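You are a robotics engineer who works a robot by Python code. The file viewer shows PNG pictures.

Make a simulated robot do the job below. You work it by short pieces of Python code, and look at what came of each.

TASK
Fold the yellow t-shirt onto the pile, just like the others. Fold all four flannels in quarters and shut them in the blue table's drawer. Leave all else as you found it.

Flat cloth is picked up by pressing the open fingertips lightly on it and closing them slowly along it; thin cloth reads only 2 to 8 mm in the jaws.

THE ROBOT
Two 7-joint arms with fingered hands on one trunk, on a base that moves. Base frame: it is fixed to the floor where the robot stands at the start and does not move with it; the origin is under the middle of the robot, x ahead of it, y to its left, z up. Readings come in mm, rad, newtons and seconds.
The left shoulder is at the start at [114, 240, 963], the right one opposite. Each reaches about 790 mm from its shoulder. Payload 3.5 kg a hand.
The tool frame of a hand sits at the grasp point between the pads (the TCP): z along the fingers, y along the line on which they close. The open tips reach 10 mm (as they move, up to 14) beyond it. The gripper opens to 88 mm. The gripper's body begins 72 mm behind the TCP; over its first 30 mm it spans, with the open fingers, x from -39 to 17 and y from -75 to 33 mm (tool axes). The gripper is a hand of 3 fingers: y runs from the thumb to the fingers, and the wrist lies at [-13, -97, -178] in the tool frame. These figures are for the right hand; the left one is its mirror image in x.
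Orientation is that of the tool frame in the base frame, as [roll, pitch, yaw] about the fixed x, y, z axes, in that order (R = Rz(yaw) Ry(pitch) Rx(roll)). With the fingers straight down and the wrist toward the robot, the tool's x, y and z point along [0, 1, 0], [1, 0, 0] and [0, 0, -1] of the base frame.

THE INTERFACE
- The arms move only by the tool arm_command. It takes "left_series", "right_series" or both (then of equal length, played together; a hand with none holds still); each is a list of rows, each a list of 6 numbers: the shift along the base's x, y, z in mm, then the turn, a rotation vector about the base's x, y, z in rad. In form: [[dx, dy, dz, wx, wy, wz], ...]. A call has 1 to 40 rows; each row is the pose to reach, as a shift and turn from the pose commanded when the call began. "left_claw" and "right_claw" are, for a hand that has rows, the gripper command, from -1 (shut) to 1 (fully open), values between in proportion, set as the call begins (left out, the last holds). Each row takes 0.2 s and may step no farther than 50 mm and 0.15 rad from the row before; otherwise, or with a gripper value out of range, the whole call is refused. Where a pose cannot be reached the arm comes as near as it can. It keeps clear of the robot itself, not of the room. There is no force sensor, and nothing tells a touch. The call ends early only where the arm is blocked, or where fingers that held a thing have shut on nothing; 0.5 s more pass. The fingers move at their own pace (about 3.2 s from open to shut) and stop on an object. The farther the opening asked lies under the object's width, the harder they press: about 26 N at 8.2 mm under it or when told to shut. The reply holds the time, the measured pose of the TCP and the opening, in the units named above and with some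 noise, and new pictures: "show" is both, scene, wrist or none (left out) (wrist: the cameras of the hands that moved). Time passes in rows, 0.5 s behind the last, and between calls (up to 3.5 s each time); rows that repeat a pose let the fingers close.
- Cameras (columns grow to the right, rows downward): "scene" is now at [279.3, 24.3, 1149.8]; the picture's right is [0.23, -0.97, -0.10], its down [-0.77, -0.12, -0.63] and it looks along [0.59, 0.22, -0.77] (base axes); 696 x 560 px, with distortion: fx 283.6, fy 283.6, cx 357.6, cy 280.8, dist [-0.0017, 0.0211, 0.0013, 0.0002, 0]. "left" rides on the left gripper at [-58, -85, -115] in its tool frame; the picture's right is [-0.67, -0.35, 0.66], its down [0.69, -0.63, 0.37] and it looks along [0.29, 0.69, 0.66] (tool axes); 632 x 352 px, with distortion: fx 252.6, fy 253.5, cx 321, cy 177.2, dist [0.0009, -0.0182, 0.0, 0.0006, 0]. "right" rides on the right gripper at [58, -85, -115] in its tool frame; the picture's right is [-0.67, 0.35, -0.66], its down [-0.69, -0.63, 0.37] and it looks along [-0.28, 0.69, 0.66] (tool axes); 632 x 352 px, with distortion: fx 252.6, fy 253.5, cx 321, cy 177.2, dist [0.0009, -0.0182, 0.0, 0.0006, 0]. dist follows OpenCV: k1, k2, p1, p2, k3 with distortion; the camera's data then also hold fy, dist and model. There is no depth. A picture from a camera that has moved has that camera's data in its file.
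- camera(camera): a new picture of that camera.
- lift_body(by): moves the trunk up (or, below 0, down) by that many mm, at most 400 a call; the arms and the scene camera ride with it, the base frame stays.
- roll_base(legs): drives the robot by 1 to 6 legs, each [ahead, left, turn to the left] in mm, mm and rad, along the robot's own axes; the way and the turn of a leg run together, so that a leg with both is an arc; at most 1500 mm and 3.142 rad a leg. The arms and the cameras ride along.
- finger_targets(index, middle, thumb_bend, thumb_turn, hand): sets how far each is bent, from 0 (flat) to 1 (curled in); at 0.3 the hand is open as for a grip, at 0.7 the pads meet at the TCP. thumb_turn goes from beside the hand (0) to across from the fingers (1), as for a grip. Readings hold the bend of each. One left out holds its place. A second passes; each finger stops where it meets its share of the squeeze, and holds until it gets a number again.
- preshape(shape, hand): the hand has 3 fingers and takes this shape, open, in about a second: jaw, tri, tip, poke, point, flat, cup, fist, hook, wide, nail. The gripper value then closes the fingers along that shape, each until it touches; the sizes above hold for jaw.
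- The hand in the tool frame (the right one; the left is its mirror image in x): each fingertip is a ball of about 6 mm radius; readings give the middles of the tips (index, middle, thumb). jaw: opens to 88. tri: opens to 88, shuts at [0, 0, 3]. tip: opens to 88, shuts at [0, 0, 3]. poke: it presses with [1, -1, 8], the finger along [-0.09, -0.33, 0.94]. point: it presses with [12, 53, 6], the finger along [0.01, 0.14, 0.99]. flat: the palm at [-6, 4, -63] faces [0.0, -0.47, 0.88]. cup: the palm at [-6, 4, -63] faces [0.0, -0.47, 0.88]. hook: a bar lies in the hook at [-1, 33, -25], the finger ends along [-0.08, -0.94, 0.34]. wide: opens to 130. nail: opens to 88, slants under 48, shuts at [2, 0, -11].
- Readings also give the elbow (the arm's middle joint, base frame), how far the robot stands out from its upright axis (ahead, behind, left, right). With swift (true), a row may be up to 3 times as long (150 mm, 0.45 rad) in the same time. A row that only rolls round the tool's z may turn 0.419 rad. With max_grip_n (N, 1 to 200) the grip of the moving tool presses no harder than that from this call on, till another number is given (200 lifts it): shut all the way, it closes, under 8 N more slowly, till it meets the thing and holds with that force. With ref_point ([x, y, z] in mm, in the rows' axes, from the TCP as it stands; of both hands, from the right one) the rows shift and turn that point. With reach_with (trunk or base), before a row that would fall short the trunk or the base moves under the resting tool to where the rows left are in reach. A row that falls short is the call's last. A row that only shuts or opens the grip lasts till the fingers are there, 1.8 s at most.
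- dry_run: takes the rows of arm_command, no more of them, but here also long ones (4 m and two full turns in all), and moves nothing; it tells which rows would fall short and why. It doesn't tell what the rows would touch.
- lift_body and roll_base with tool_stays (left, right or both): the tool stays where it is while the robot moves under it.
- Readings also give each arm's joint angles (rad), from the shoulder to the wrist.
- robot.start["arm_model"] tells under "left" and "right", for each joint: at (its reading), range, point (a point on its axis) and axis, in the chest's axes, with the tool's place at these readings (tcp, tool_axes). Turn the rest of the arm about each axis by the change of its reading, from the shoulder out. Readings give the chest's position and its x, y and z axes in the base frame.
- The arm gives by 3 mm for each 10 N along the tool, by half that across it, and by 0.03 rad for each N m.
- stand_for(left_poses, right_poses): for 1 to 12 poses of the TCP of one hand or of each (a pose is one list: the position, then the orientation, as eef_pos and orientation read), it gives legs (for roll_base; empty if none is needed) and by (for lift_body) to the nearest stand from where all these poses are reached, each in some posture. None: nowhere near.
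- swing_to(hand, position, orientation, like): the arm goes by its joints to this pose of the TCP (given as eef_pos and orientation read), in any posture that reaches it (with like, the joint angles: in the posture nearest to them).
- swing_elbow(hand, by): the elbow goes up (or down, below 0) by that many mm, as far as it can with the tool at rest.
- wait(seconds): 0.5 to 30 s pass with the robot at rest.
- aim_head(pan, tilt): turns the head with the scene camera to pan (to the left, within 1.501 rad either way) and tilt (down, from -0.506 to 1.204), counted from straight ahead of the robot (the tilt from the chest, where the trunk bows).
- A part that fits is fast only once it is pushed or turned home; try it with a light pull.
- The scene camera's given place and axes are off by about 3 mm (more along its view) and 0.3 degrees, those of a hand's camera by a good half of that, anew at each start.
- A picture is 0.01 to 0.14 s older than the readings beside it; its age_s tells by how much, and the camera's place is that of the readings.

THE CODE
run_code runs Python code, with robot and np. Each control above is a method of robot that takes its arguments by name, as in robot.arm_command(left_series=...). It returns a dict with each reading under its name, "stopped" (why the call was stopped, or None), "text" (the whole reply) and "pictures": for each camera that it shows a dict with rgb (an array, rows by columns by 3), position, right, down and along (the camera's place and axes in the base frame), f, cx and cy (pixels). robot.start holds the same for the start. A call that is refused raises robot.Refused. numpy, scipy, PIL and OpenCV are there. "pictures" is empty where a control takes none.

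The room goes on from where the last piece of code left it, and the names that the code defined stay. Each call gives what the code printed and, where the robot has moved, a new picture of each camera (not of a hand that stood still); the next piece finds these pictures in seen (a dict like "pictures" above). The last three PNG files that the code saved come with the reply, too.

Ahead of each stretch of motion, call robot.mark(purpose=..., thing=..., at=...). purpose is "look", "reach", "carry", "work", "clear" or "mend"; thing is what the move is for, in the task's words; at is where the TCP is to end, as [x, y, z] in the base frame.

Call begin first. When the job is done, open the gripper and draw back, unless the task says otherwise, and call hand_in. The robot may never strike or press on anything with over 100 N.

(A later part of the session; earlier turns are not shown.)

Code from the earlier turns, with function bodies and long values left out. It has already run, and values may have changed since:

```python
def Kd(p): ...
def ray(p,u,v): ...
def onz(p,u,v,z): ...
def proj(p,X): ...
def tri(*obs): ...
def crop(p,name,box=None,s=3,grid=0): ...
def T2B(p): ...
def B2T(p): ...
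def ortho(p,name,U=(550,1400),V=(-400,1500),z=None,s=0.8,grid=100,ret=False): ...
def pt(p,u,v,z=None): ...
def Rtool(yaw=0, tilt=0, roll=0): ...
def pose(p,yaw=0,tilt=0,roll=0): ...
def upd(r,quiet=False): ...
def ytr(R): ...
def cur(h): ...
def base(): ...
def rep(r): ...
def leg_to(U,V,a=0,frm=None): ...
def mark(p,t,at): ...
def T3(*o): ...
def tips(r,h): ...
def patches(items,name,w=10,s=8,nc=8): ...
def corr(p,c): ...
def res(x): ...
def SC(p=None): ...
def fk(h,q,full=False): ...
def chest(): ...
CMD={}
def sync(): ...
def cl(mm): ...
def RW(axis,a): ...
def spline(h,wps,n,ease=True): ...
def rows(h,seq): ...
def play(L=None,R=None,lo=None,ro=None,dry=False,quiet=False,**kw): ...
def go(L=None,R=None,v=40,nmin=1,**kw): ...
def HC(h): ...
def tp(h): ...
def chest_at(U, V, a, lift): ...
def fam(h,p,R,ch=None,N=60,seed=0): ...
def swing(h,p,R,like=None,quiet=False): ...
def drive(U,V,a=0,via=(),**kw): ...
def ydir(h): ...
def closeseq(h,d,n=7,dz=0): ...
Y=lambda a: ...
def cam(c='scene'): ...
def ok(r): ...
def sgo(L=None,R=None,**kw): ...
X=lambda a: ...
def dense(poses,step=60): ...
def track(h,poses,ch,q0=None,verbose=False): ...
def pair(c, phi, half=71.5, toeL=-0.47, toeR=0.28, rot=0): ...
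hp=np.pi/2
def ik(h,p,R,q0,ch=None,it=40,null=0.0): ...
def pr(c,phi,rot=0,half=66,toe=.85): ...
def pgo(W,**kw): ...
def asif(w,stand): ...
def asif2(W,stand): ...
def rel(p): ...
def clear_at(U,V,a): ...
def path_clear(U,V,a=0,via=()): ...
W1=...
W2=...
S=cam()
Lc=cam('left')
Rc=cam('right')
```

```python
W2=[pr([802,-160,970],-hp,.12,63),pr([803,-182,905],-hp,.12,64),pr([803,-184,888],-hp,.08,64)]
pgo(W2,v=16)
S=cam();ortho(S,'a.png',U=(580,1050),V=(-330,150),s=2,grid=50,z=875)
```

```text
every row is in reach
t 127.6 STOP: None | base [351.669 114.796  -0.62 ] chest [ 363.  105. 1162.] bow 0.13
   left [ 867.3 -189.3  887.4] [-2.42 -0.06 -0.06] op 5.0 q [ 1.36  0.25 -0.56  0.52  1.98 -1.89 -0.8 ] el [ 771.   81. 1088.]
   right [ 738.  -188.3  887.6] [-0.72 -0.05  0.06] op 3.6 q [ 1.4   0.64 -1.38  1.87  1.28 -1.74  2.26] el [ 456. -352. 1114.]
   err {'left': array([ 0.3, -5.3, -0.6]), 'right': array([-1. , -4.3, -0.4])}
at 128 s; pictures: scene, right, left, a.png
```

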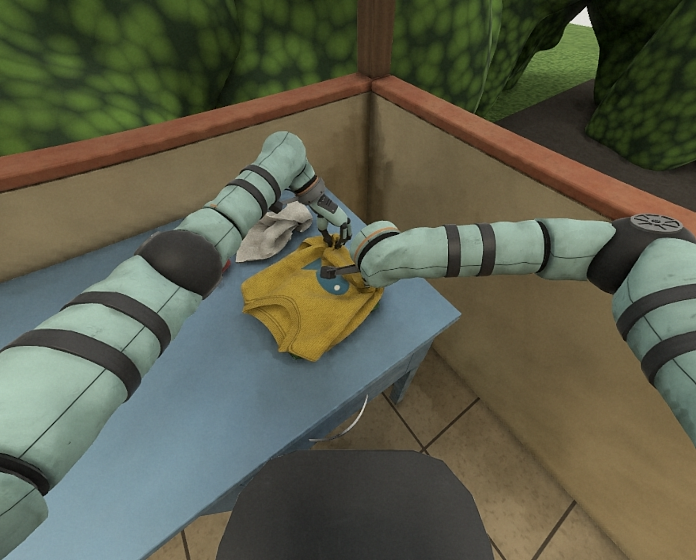

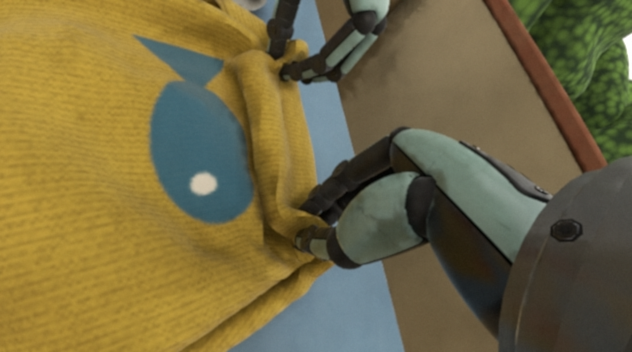

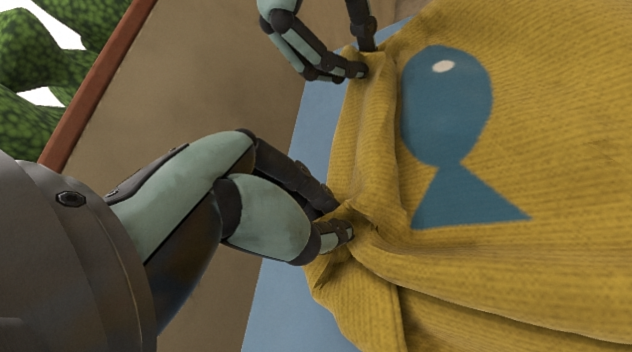

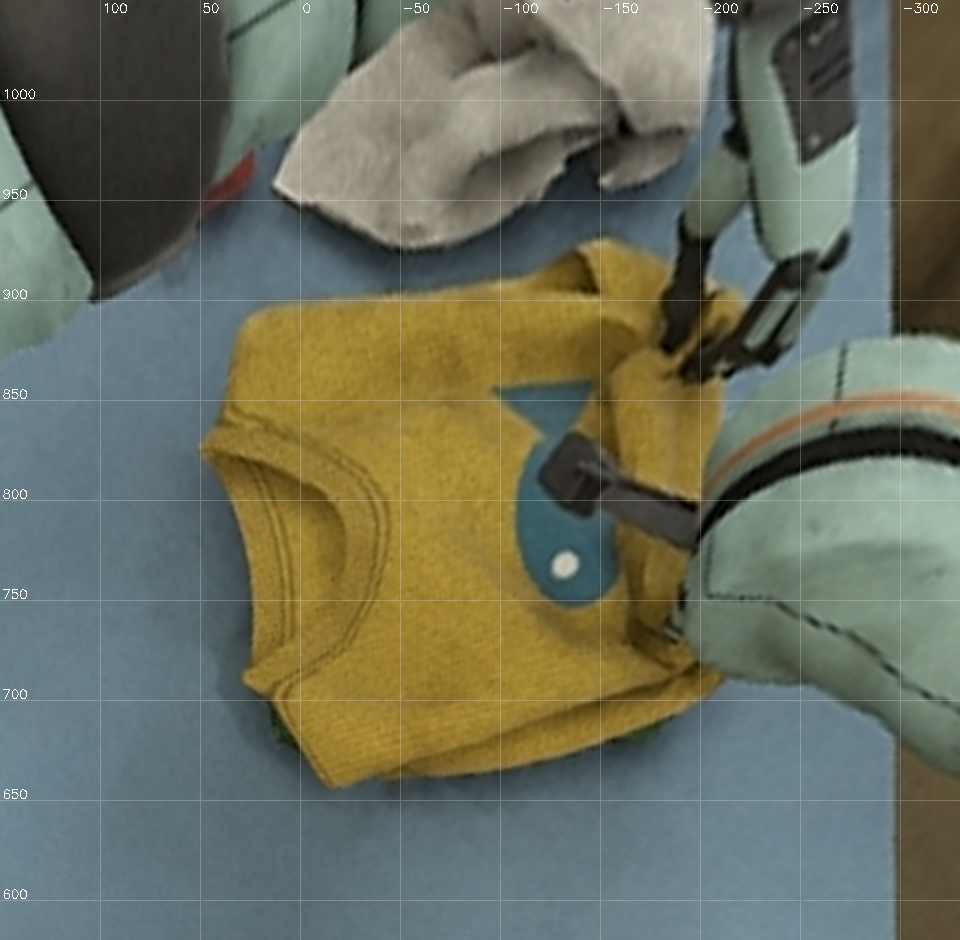

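```python
UP=[pr([802,-165,965],-hp,.05,63),pr([802,-120,1040],-hp,0,63),pr([805,-100,1115],-hp,0,63),pr([835,-130,1130],-hp,0,63)]
B1=(352,490,-.62);B2=(352,590,-.62)
D1=[pr([835,255,1060],-hp,0,63),pr([835,315,1018],-hp,-.1,63)]
D2=[pr([835,480,960],-hp,-.15,63),pr([835,530,880],-hp,-.1,63),pr([835,545,828],-hp,0,63)]
W=UP+asif2(D1,B1)+asif2(D2,B2)
r=go([w[0] for w in W],[w[1] for w in W],dry=True,v=20)
print(path_clear(*B1).min())
if ok(r):
    mark('mend','yellow t-shirt',[835,545,828])
    pgo(UP,v=22)
    drive(*B1)
```

```text
every row is in reach
22.28868618956767
every row is in reach
t 131.5 STOP: None | base [351.669 114.796  -0.62 ] chest [ 363.  106. 1162.] bow 0.13
   left [ 898.4 -133.8 1129.9] [-2.42  0.   -0.  ] op 5.0 q [ 1.62  0.58 -0.58  0.78  2.57 -2.33 -0.29] el [ 818.  134. 1196.]
   right [ 771.7 -134.  1129.2] [-0.72 -0.    0.  ] op 3.6 q [ 1.95  0.56 -1.21  1.69  1.96 -2.09  2.32] el [ 499. -294. 1278.]
   err {'left': array([ 0.4, -3.8, -0.1]), 'right': array([-0.3, -4. , -0.8])}
t 134.5 STOP: None | base [357.062 487.04   -0.621] chest [ 366.  483. 1162.] bow 0.13
   left [ 900.4  242.1 1129.6] [-2.42  0.   -0.  ] op 5.0 q [ 1.62  0.58 -0.58  0.79  2.57 -2.32 -0.29] el [ 821.  510. 1195.]
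   right [ 774.2  242.1 1129.3] [-0.72 -0.    0.  ] op 3.6 q [ 1.95  0.56 -1.21  1.69  1.96 -2.09  2.32] el [ 501.   82. 1278.]
at 135 s; pictures: scene, right, left
```

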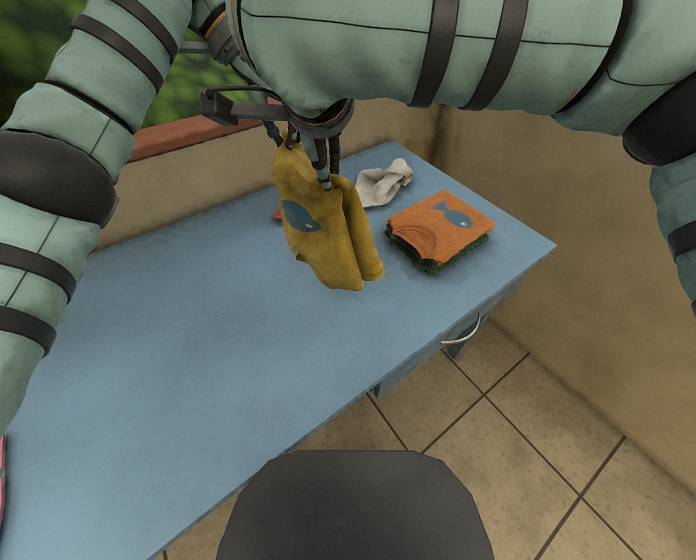

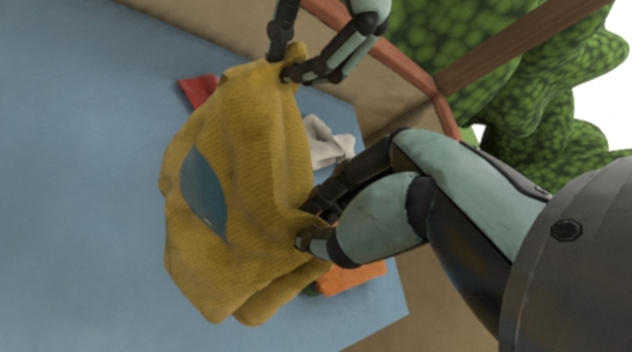

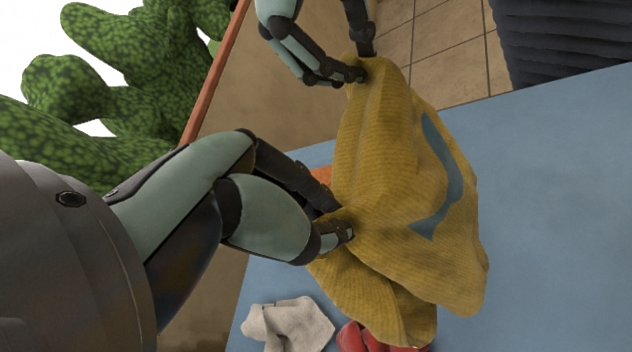

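```python
D1=[pr([832,255,1060],-hp,0,63),pr([832,315,1016],-hp,-.1,63)]
D2=[pr([832,480,958],-hp,-.15,63),pr([832,530,880],-hp,-.1,63),pr([832,548,830],-hp,0,63)]
pgo(D1,v=22,quiet=True)
drive(355,590,-.62)
pgo(D2,v=22)
S=cam();ortho(S,'a.png',U=(600,1100),V=(200,750),s=2,grid=50,z=820)
```

```text
every row is in reach
t 141.4 STOP: None | base [353.823 592.009  -0.616] chest [ 365.  588. 1163.] bow 0.13
   left [ 894.5  419.3 1015.7] [-2.42  0.06  0.08] op 5.0 q [ 1.12  0.76 -0.42  1.34  2.41 -2.08 -0.42] el [ 835.  719. 1080.]
   right [ 767.7  419.1 1015.6] [-0.72  0.07 -0.07] op 3.6 q [ 1.9   0.3  -1.42  1.72  1.8  -2.09  2.6 ] el [ 547.  241. 1235.]
every row is in reach
t 144.3 STOP: None | base [353.826 591.692  -0.616] chest [ 365.  588. 1163.] bow 0.13
   left [894.4 547.3 830.7] [-2.42  0.    0.  ] op 5.0 q [ 0.62  0.79 -0.3   1.44  2.2  -2.03 -0.75] el [781. 814. 986.]
   right [768.6 547.6 830.6] [-0.72  0.   -0.  ] op 3.6 q [ 1.59 -0.21 -1.6   1.29  1.41 -1.9   2.66] el [ 567.  356. 1098.]
   err {'left': array([-0.6, -0.7,  0.7]), 'right': array([-0.4, -0.4,  0.6])}
at 144 s; pictures: scene, right, left, a.png
```

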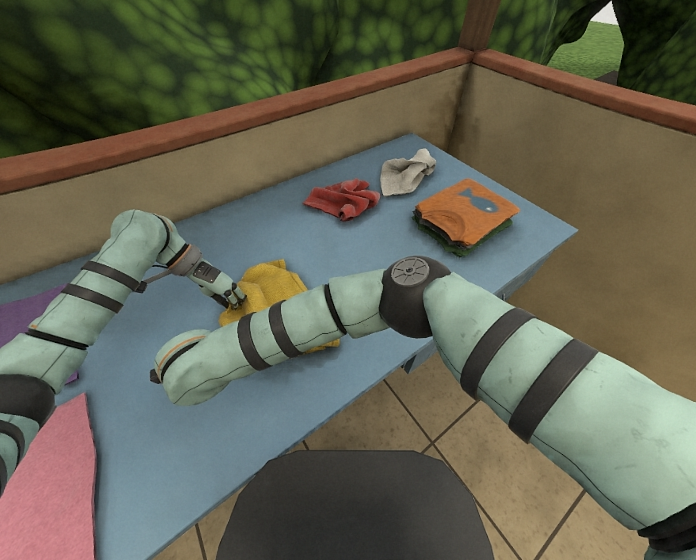

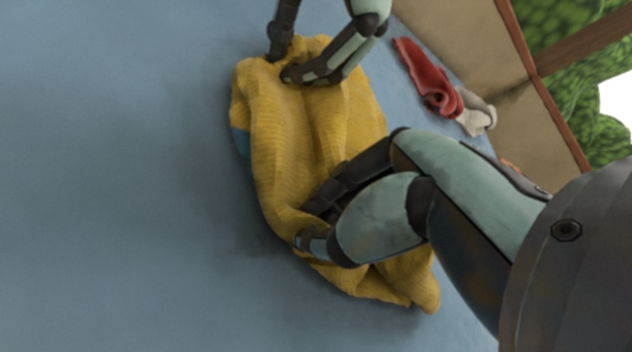

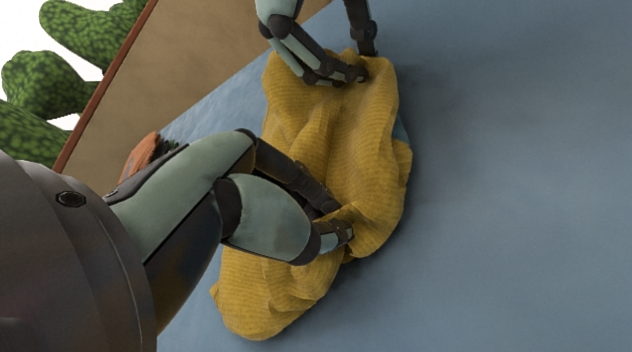

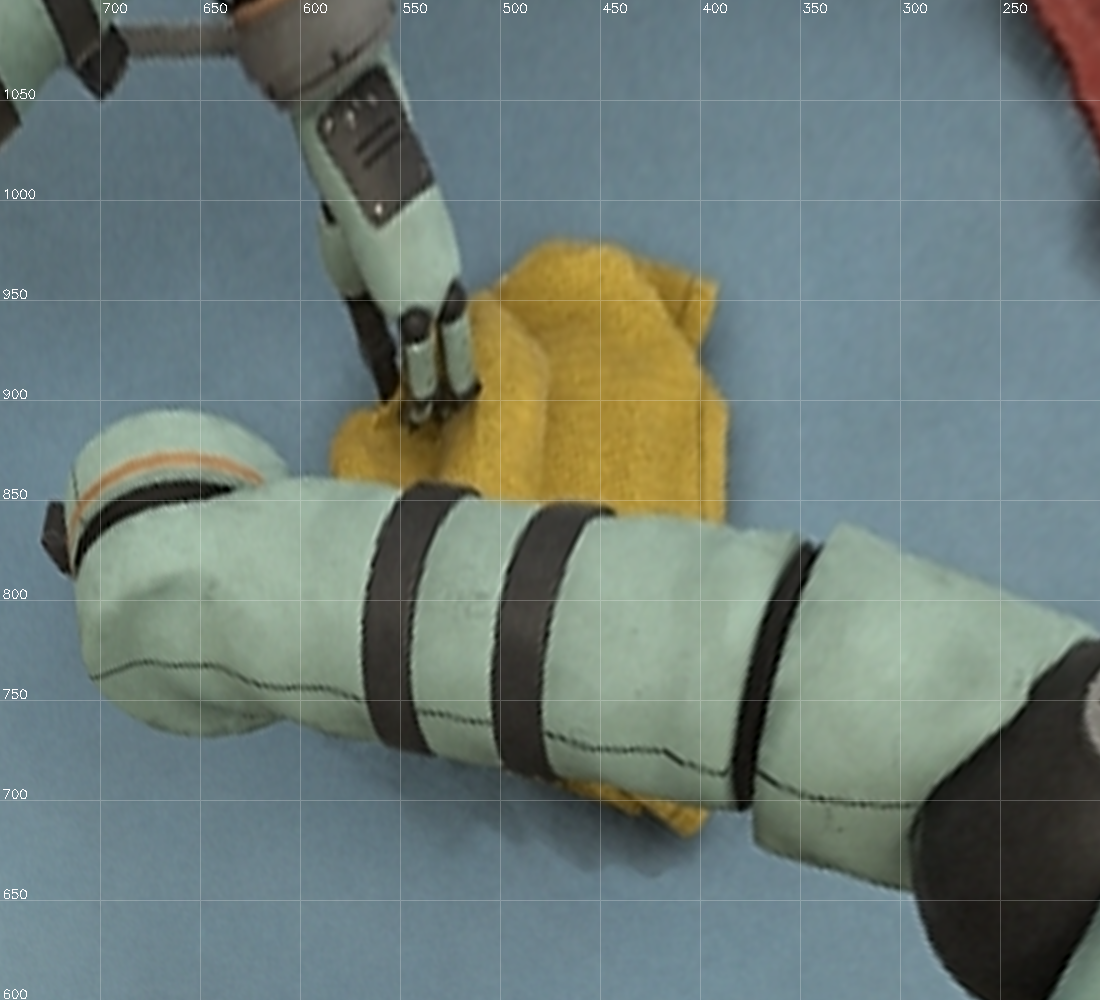

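```python
drive(354,702,-.62)
S=cam();ortho(S,'a.png',U=(600,1100),V=(300,850),s=2,grid=50,z=820)
```

```text
t 146.2 STOP: None | base [352.505 707.71   -0.618] chest [ 365.  700. 1163.] bow 0.13
   left [894.2 657.5 830.1] [-2.42 -0.   -0.  ] op 5.0 q [ 0.62  0.79 -0.3   1.44  2.2  -2.03 -0.75] el [781. 925. 986.]
   right [768.6 657.7 830.3] [-0.73  0.   -0.  ] op 3.6 q [ 1.59 -0.21 -1.6   1.3   1.41 -1.89  2.66] el [ 566.  466. 1098.]
at 146 s; pictures: scene, right, left, a.png
```

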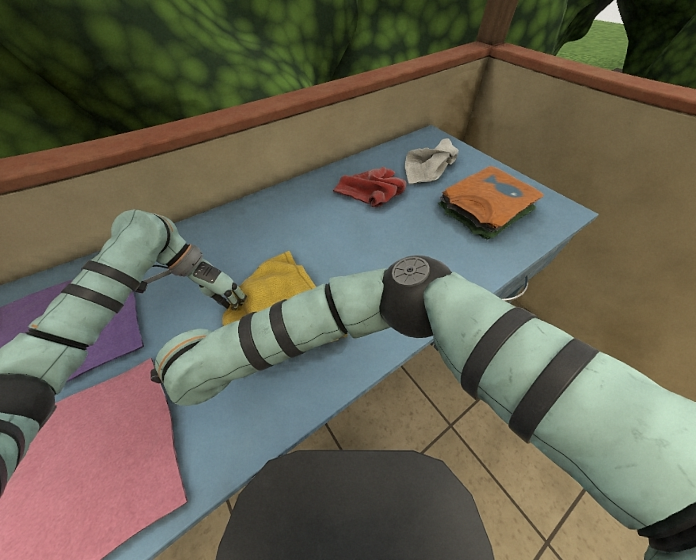

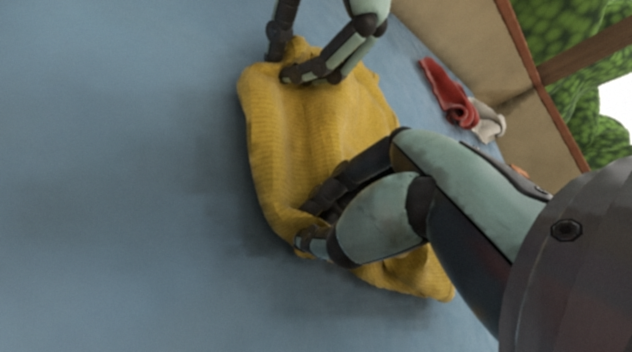

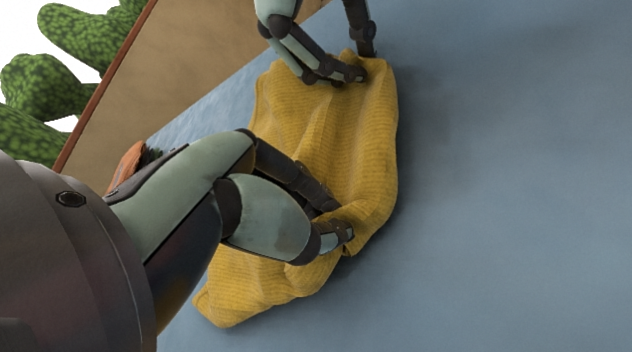

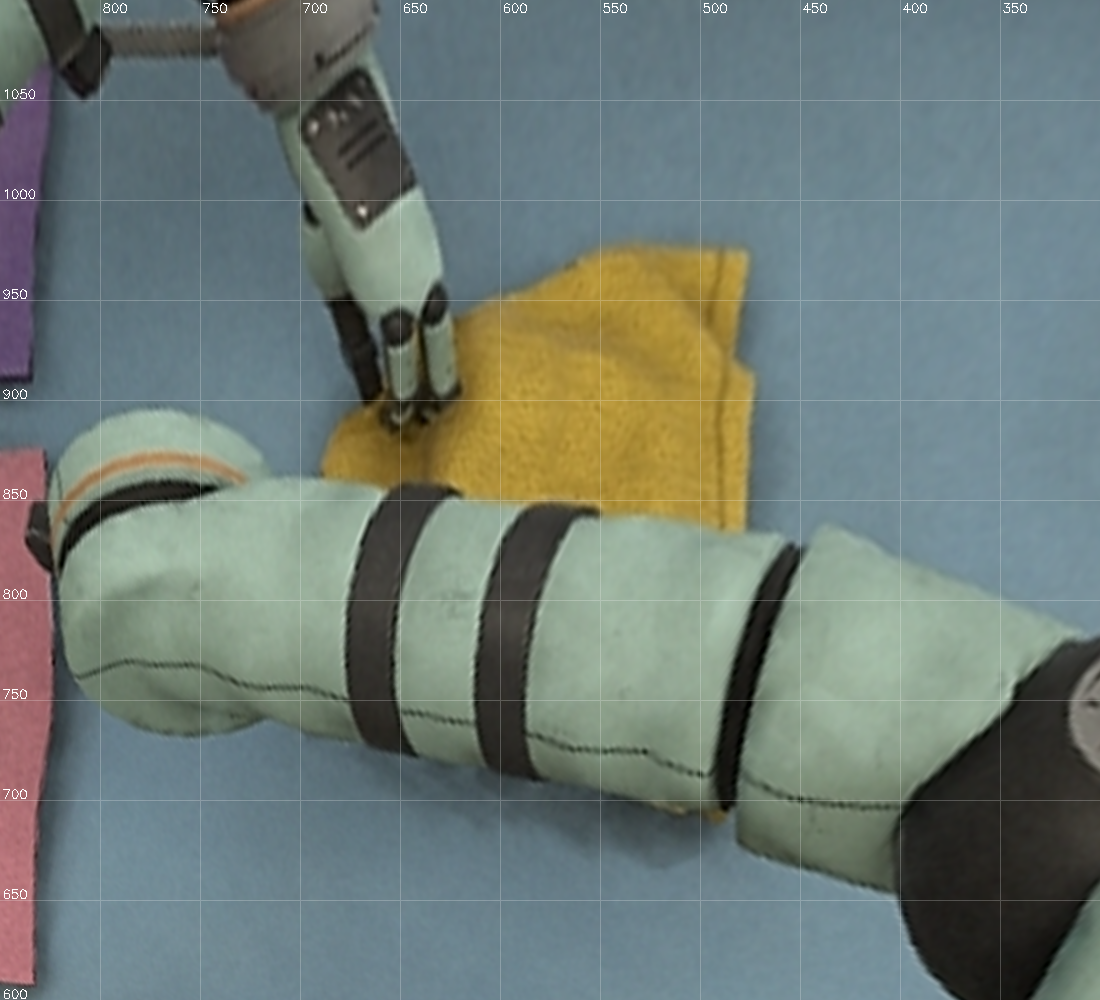

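```python
mark('clear','yellow t-shirt',[832,680,920])
W=[pr([832,662,826],-hp,0,67),pr([832,670,826],-hp,0,76)]
L=spline('left',[w[0] for w in W],6,False);R=spline('right',[w[1] for w in W],6,False)
for z in(845,875,905):
    w=pr([832,676,z],-hp,0,84);L.append(w[0]);R.append(w[1])
if ok(play(L,R,dry=True)): play(L,R,lo=34,ro=34,quiet=True)
B=(365,560,0)
wl=asif(([800,800,930],Rtool(-1.2)),B);wr=asif(([860,330,930],Rtool(.9)),B); print(wl[0],wr[0])
sgo([wl],[([810,500,925],Rtool(-.3)),wr])
print(path_clear(*B).min()); drive(*B)
S=cam();ortho(S,'a.png',U=(600,1100),V=(300,850),s=2,grid=50,z=820)
```

```text
every row is in reach
[846.073 651.183 930.   ] [622.655 233.35  930.   ]
every row is in reach
t 152.5 STOP: None | base [352.474 707.615  -0.618] chest [ 363.  698. 1164.] bow 0.13
   left [845.2 650.8 930.3] [-1.82 -0.    0.  ] op 33.1 q [ 0.48  1.   -0.18  2.01  1.98 -1.66 -0.02] el [ 774.  993. 1017.]
   right [622.6 233.4 929.8] [0.28 0.   0.01] op 34.2 q [ 1.17  1.37 -1.18  1.92  1.83 -0.84  0.09] el [ 251.  171. 1170.]
   err {'left': array([-0.9, -0.4,  0.3]), 'right': array([-0. ,  0. , -0.2])}
22.88292573800959
t 154.7 STOP: None | base [364.604 555.05   -0.012] chest [ 375.  557. 1164.] bow 0.12
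   left [796.4 797.2 930.5] [-1.2 -0.   0. ] op 33.1 q [ 0.48  1.   -0.18  2.01  1.98 -1.66 -0.02] el [ 541. 1034. 1017.]
   right [855.2 327.7 930.5] [0.89 0.   0.01] op 34.2 q [ 1.17  1.37 -1.18  1.92  1.83 -0.84  0.09] el [ 589.   61. 1171.]
at 155 s; pictures: scene, right, left, a.png
```

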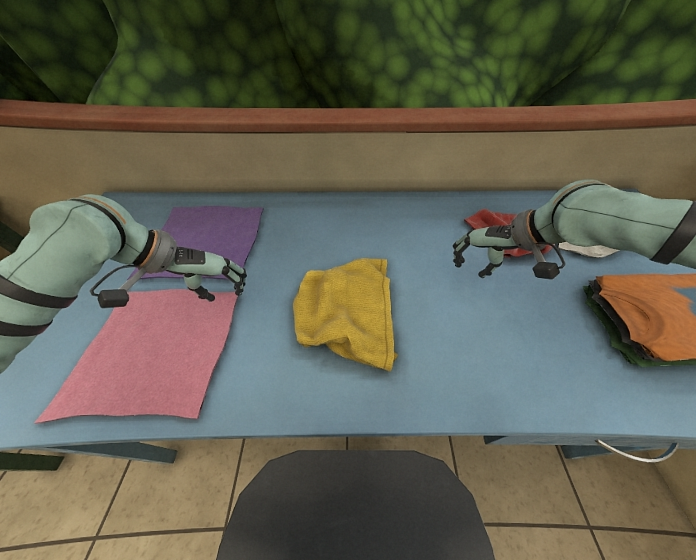

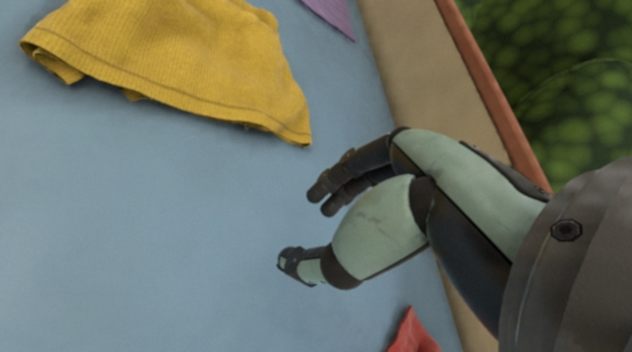

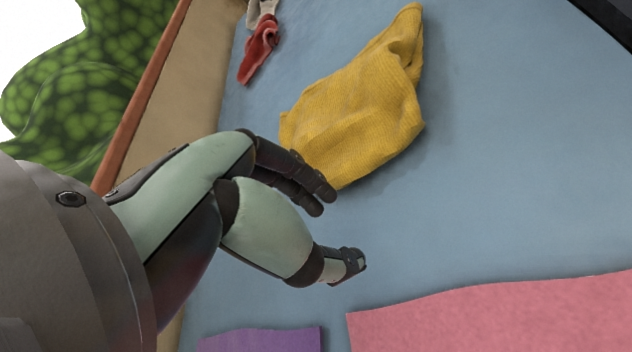

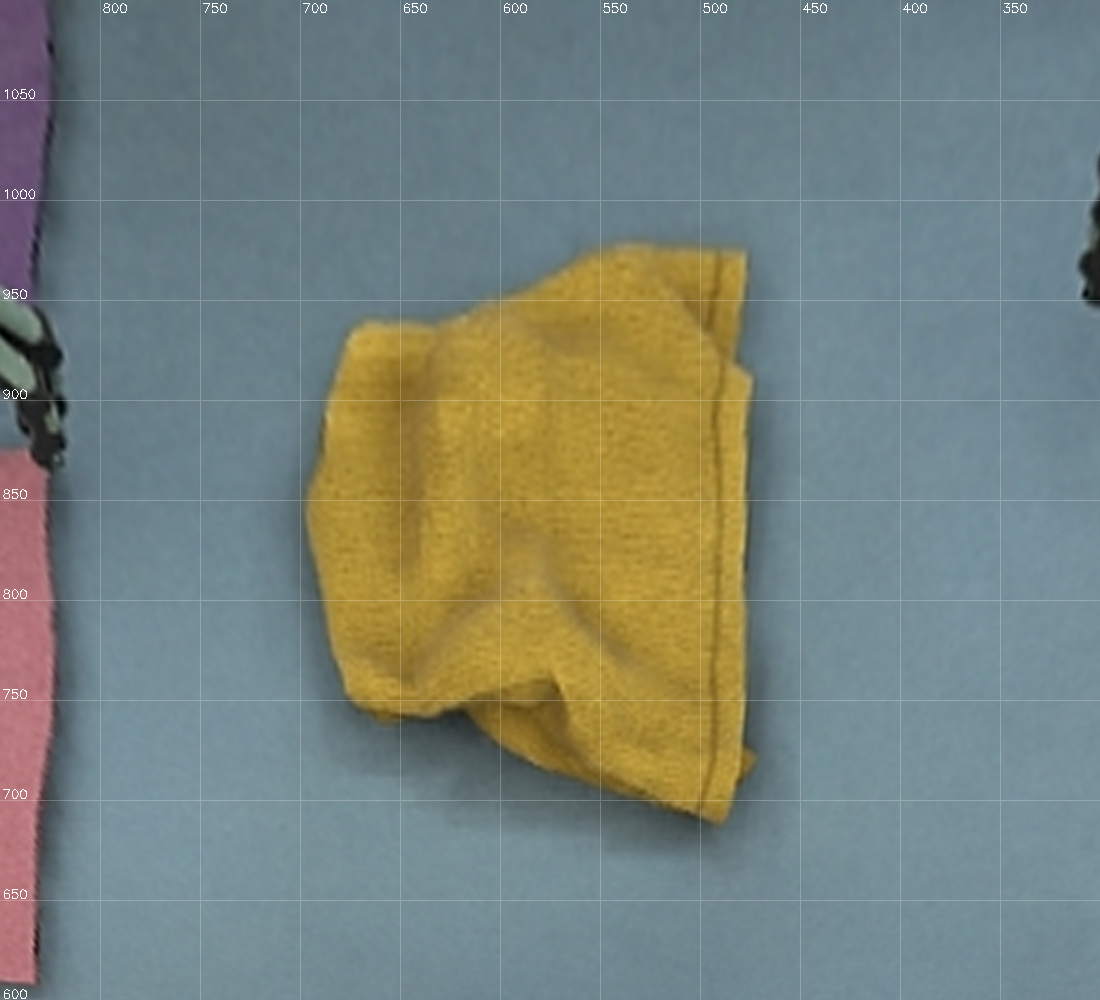

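```python
Rc=cam('right');S=cam()
crop(Rc,'a.png',(0,0,330,170),s=4,grid=20);crop(S,'b.png',(280,245,410,385),s=7,grid=10)
```

```text
at 155 s; pictures: a.png, b.png
```

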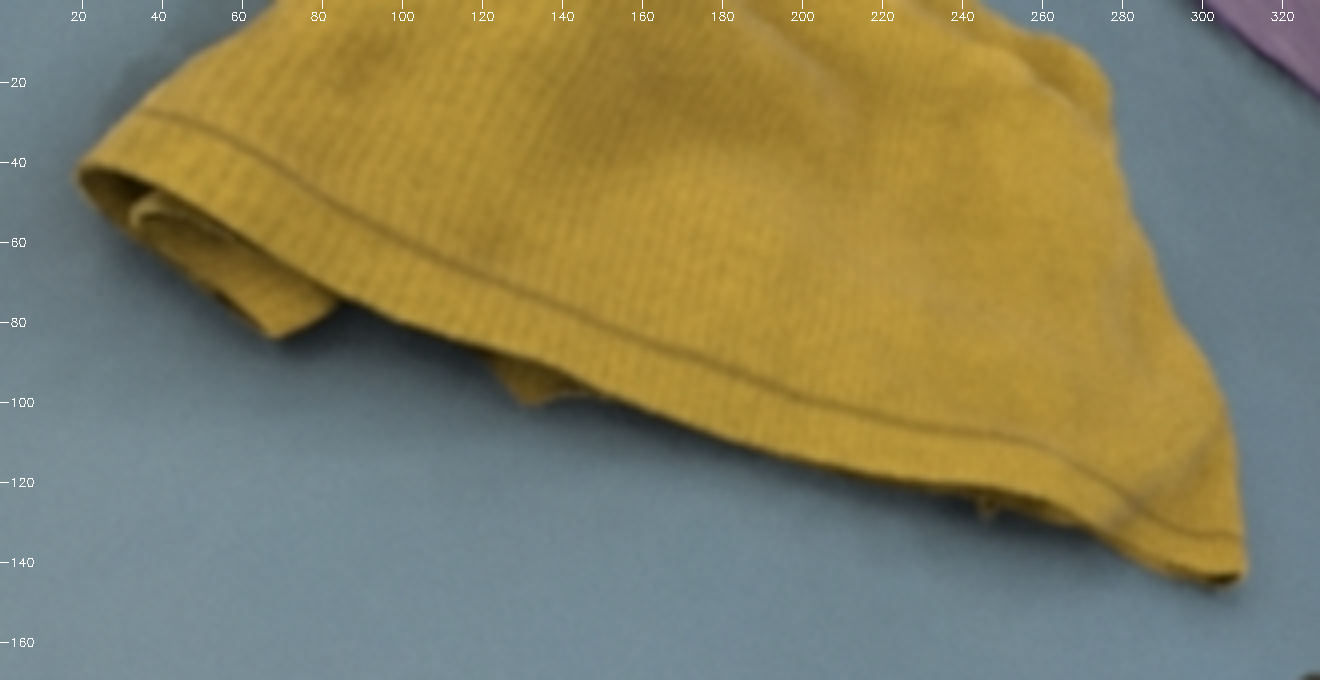

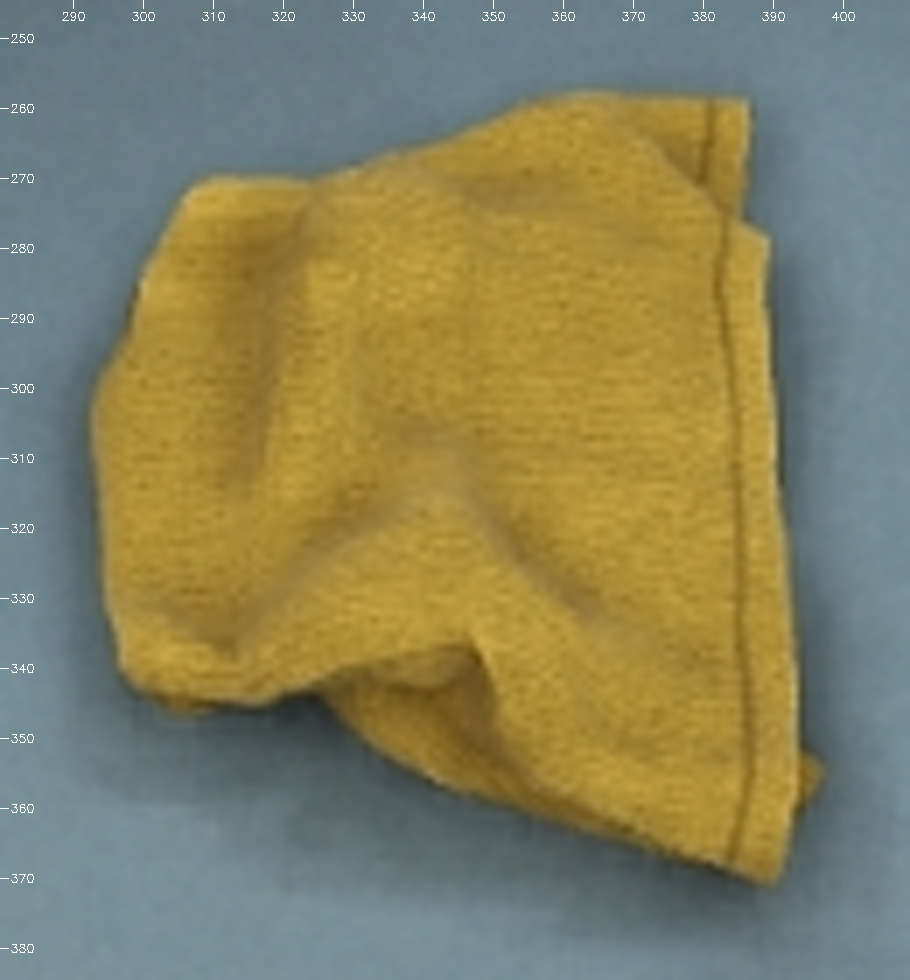

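```python
print(pt(Rc,132,100,808),pt(Rc,246,128,808),T3((Rc,19,43),(S,390.5,370.5)),T3((Rc,311,144),(S,386.5,259)),T3((Rc,68,84),(S,397,354.5)))
mark('mend','yellow t-shirt',[830,360,812])
Rd=Rtool(.15)
sgo(None,[([835,490,895],Rtool(.3)),([830,535,860],Rd),([830,535,812],Rd)],ro=80,v=28,quiet=True)
sgo(None,[([830,360,812],Rd)],v=25)
HL=Rtool(-1.3);HR=Rtool(1.4)
sgo([([760,600,915],HL),([715,420,890],HL)],[([832,358,850],Rd),([870,335,885],Rtool(.6)),([950,315,880],HR)],lo=22,ro=22)
S=cam();ortho(S,'a.png',U=(600,1100),V=(150,700),s=2,grid=50,z=815)
```

```text
[770.051 471.296 808.   ] [881.546 476.218 808.   ] (array([690.6, 488.2, 817.3]), [0.6, 0.6]) (array([978.1, 476.1, 814.2]), [0.2, 0.2]) (array([726.2, 470.8, 807.2]), [0.3, 0.3])
every row is in reach
every row is in reach
t 159.8 STOP: None | base [364.604 555.05   -0.012] chest [ 375.  557. 1164.] bow 0.12
   left [796.9 797.2 930.1] [-1.2 -0.   0. ] op 33.1 q [ 0.48  1.   -0.18  2.01  1.98 -1.66 -0.02] el [ 541. 1034. 1017.]
   right [831.2 361.2 814.6] [ 0.15  0.01 -0.  ] op 79.2 q [ 1.07  1.12 -1.42  2.06  0.78 -1.16  1.72] el [ 620.   93. 1104.]
   err {'right': array([1.2, 1.2, 2.6])}
every row is in reach
t 163.6 STOP: None | base [364.604 555.05   -0.012] chest [ 377.  555. 1164.] bow 0.13
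   left [716.6 420.1 889.1] [-1.3  0.  -0. ] op 22.0 q [ 0.97  0.21 -0.98  1.87  1.23 -1.59  0.7 ] el [666. 787. 974.]
   right [950.7 314.4 879.3] [ 1.4 -0.   0. ] op 23.8 q [ 1.26  0.95 -1.23  1.08  2.5  -1.27 -0.9 ] el [ 673.  144. 1123.]
   err {'left': array([ 1.6,  0.1, -0.9]), 'right': array([ 0.7, -0.6, -0.7])}
at 164 s; pictures: scene, right, left, a.png
```

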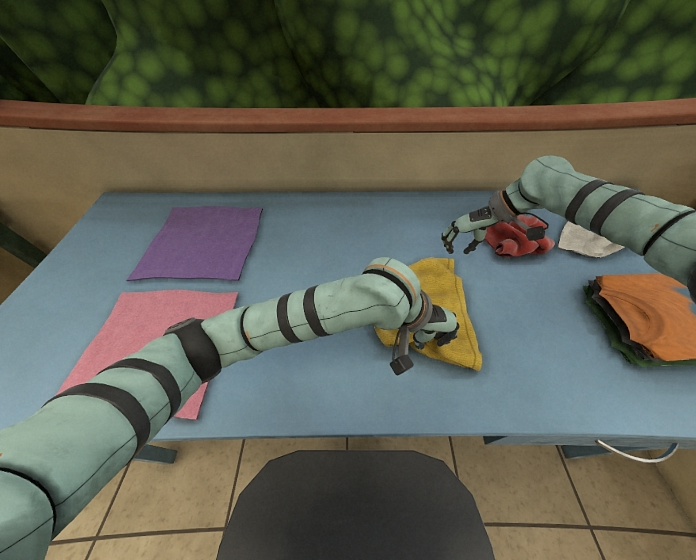

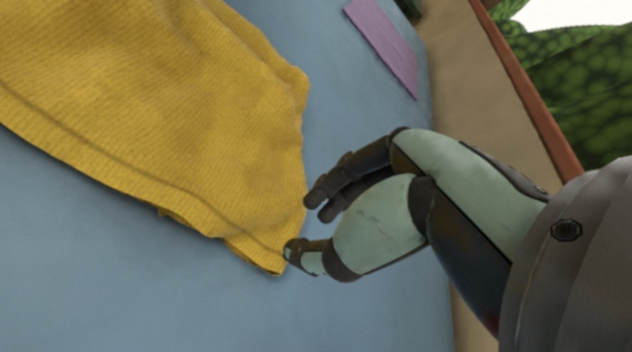

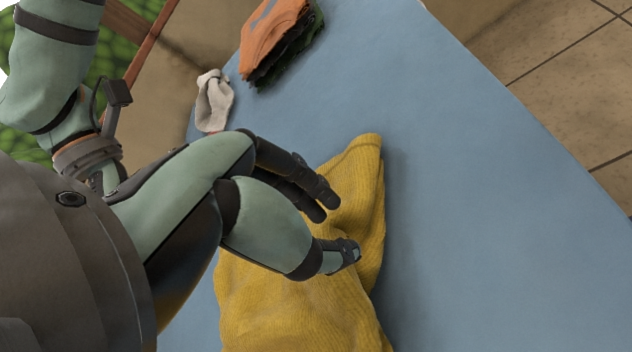

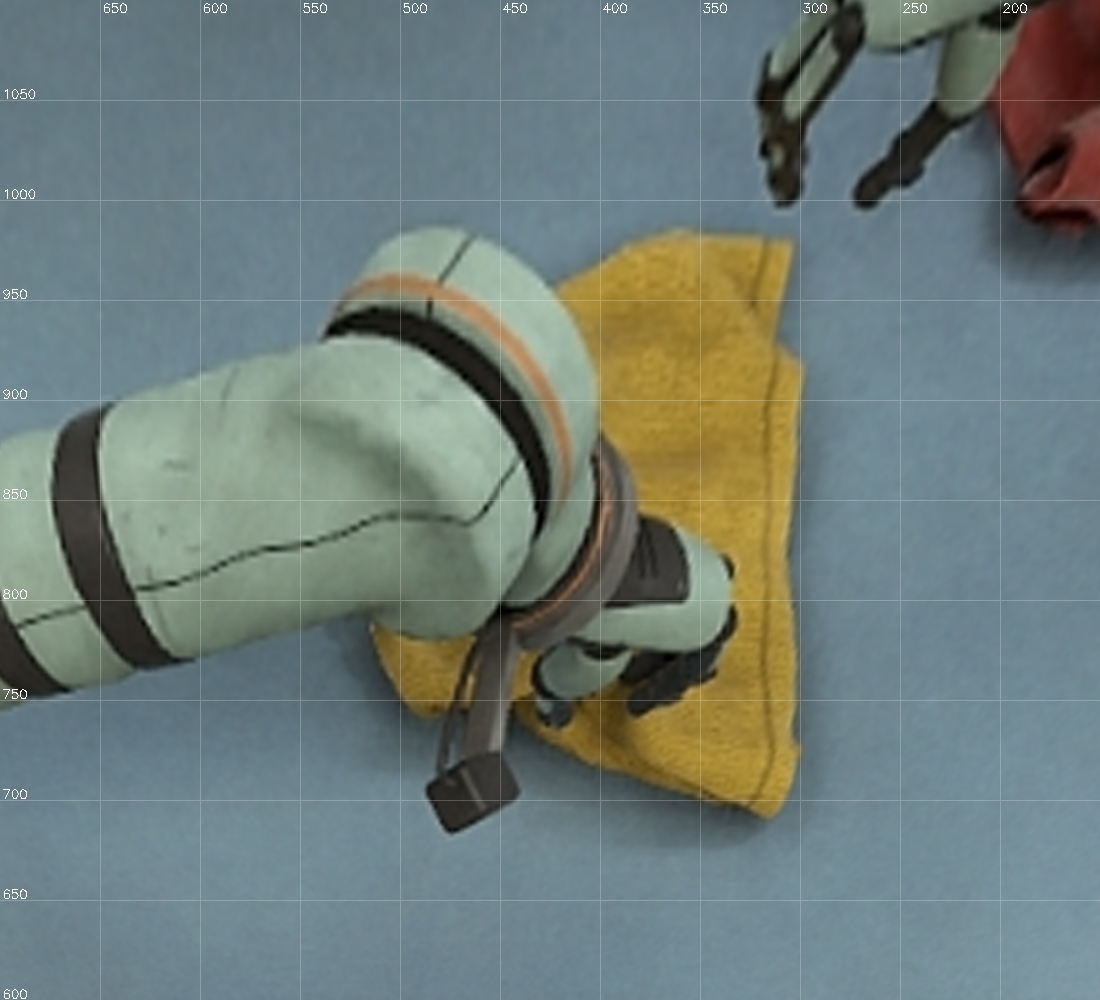

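```python
HL=Rtool(-1.55);HR=Rtool(1.3)
mark('mend','yellow t-shirt',[713,325,811])
sgo([([713,335,865],HL),([713,325,840],HL),([713,325,809],HL)],[([958,325,865],HR),([959,327,840],HR),([959,327,809],HR)],v=18,quiet=True)
play(closeseq('left',-8,6),closeseq('right',8,6),lo=0,ro=0,max_grip_n=6)
sgo([([713,358,880],X(-.08)@HL),([713,420,950],X(-.15)@HL),([713,480,985],X(-.2)@HL)],[([961,360,880],HR),([961,420,950],HR),([961,480,985],HR)],v=24)
```

```text
every row is in reach
t 167.7 STOP: None | base [364.604 555.05   -0.012] chest [ 374.  555. 1164.] bow 0.12
   left [712.8 331.2 814.1] [-1.55  0.    0.  ] op 7.2 q [ 1.13 -0.   -1.2   1.34  1.29 -1.13  0.21] el [671. 712. 999.]
   right [961.9 334.3 812.4] [ 1.3  0.  -0. ] op 0.0 q [ 1.2   0.8  -1.26  0.91  2.44 -1.11 -0.97] el [ 683.  175. 1086.]
   err {'left': array([-0.1, -1.8,  5.1]), 'right': array([ 0.8, -0.4,  3.4])}
every row is in reach
t 171.0 STOP: None | base [364.604 555.05   -0.012] chest [ 377.  556. 1163.] bow 0.13
   left [713.8 479.5 984.1] [-1.55  0.2  -0.01] op 0.0 q [ 1.15  0.59 -0.92  2.11  1.6  -1.26  0.4 ] el [ 699.  883. 1053.]
   right [962.6 479.1 984.2] [1.3 0.  0. ] op 0.0 q [ 1.6   0.79 -1.38  1.21  2.37 -1.11 -0.41] el [ 715.  212. 1189.]
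   err {'left': array([ 0.8, -0.5, -0.9]), 'right': array([ 1.6, -0.9, -0.8])}
at 171 s; pictures: scene, right, left
```

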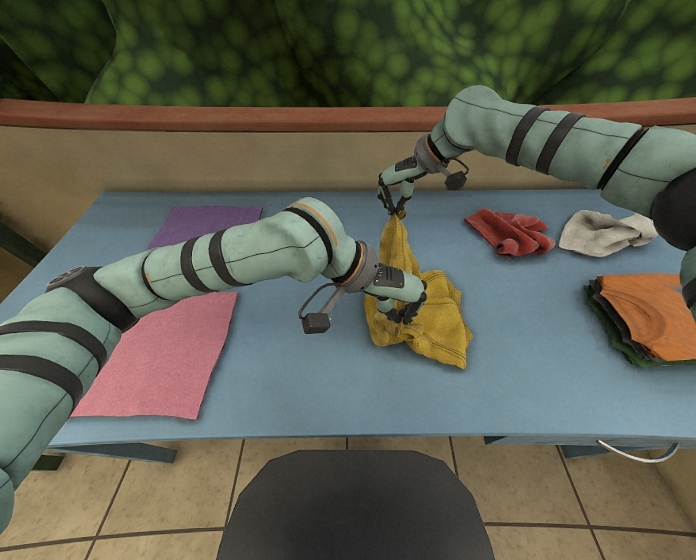

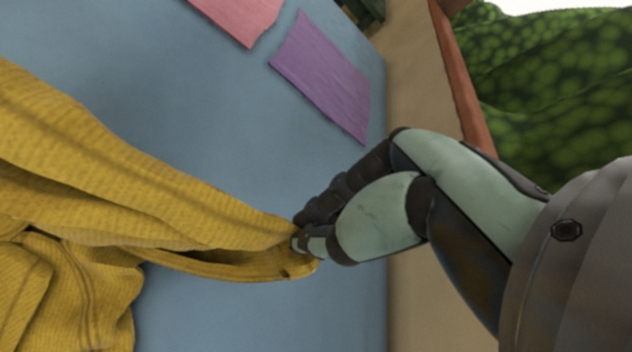

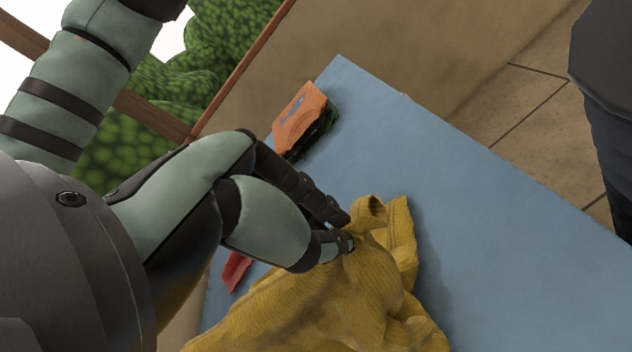

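```python
B=(378,690,0)
Lw=[([713,690,925],X(-.35)@HL),([713,745,865],X(-.45)@HL),([713,765,832],X(-.5)@HL)];Rw=[([961,690,925],HR),([961,745,865],HR),([961,765,832],HR)]
r=go([([700,490,975],CMD['left'][1])]+[asif(w,B) for w in Lw],[([948,490,975],HR)]+[asif(w,B) for w in Rw],dry=True)
print(path_clear(*B).min())
```

```text
every row is in reach
22.99999991069035
at 171 s; pictures: scene
```

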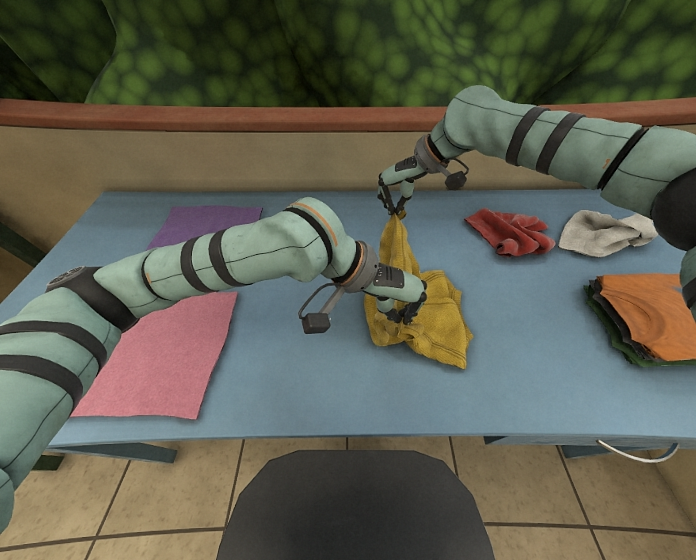

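```python
drive(*B)
sgo(Lw,Rw,v=24)
S=cam();ortho(S,'a.png',U=(600,1100),V=(250,880),s=2,grid=50,z=815)
```

```text
t 172.9 STOP: None | base [380.72  692.626  -0.001] chest [ 390.  691. 1163.] bow 0.13
   left [727.7 619.  984.1] [-1.53  0.2  -0.01] op 0.0 q [ 1.15  0.59 -0.92  2.11  1.6  -1.26  0.4 ] el [ 707. 1022. 1053.]
   right [975.8 621.7 984.4] [1.31 0.   0.  ] op 0.0 q [ 1.6   0.79 -1.38  1.22  2.37 -1.11 -0.41] el [ 732.  351. 1189.]
every row is in reach
t 176.1 STOP: None | base [380.689 692.531  -0.001] chest [ 389.  692. 1164.] bow 0.13
   left [712.5 764.4 832. ] [-1.55  0.5  -0.01] op 0.0 q [ 0.36  0.86 -0.68  2.02  1.98 -0.92 -0.83] el [ 522. 1140.  962.]
   right [961.1 764.3 832.4] [ 1.3 -0.  -0. ] op 0.0 q [ 1.46  0.27 -1.45  0.81  2.14 -0.84 -0.47] el [ 739.  483. 1098.]
   err {'left': array([-0.5, -0.6,  0. ]), 'right': array([ 0.1, -0.7,  0.4])}
at 176 s; pictures: scene, right, left, a.png
```

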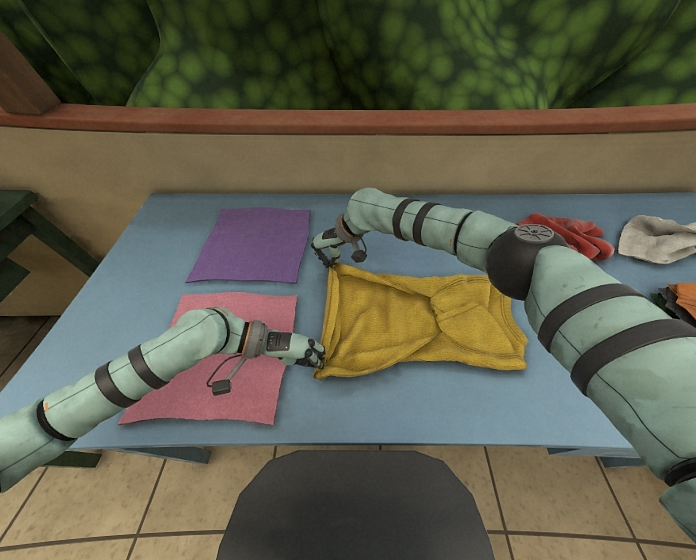

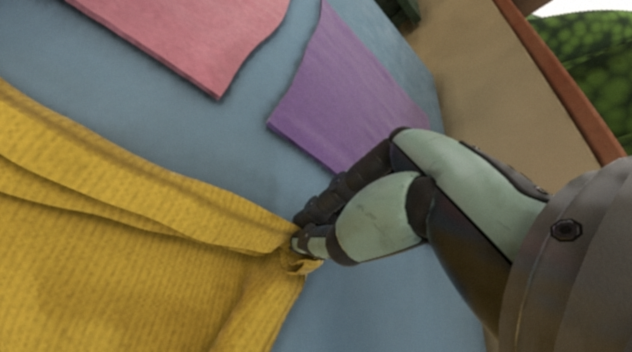

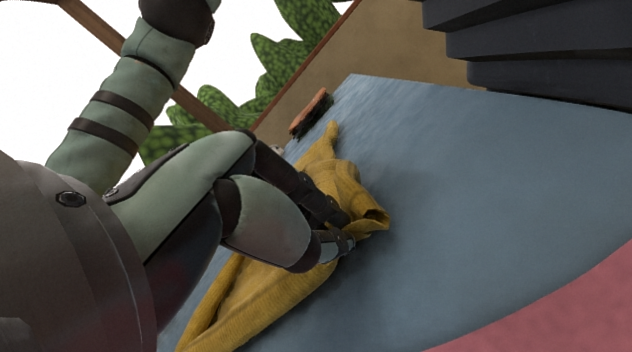

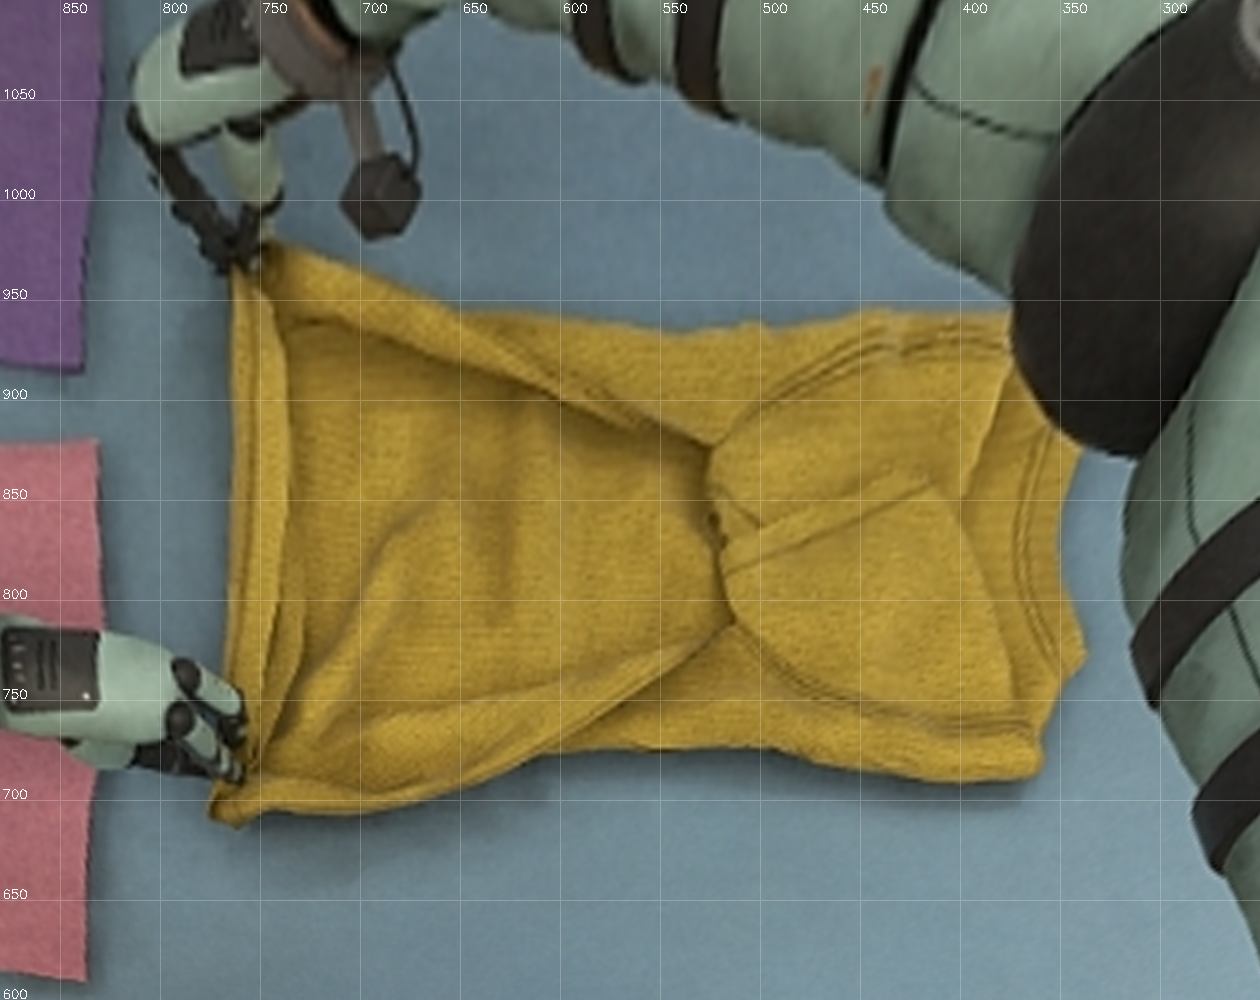

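```python
mark('clear','yellow t-shirt',[713,815,900])
sgo([([713,770,822],X(-.5)@HL)],[([961,770,822],HR)],v=12,quiet=True)
n=7
L=[CMD['left']]+spline('left',[([713,820,821],X(-.4)@HL)],n-1,False);R=[CMD['right']]+spline('right',[([958,820,821],X(.2)@HR)],n-1,False)
L+=[(np.array([715,828,842.]),X(-.3)@HL),(np.array([722,830,870.]),X(-.17)@HL),(np.array([740,830,895.]),X(-.05)@HL)]
R+=[(np.array([956,826,842.]),X(.22)@HR),(np.array([950,815,872.]),X(.15)@HR),(np.array([945,780,895.]),X(.05)@HR)]
if ok(play(L,R,dry=True)):
    play(L,R,lo=26,ro=26,quiet=True)
    B=(365,570,0)
    sgo([asif(([830,830,900],Rtool(-.8)),B)],[([915,620,910],Rtool(1.0)),asif(([850,290,900],Rtool(.7)),B)],quiet=True)
    drive(*B)
    S=cam();ortho(S,'a.png',U=(600,1100),V=(250,880),s=2,grid=50,z=812)
```

```text
every row is in reach
every row is in reach
every row is in reach
t 186.0 STOP: None | base [366.533 569.041   0.009] chest [ 373.  568. 1165.] bow 0.12
   left [829.6 829.4 900.6] [-0.81 -0.   -0.  ] op 25.9 q [ 0.67  1.32 -0.68  1.97  1.67 -1.01  0.18] el [ 540. 1080. 1105.]
   right [849.7 289.8 900.1] [0.7 0.  0. ] op 25.6 q [ 1.59  1.48 -1.88  1.94  1.66 -0.41  0.19] el [ 583.   77. 1234.]
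at 186 s; pictures: scene, right, left, a.png
```

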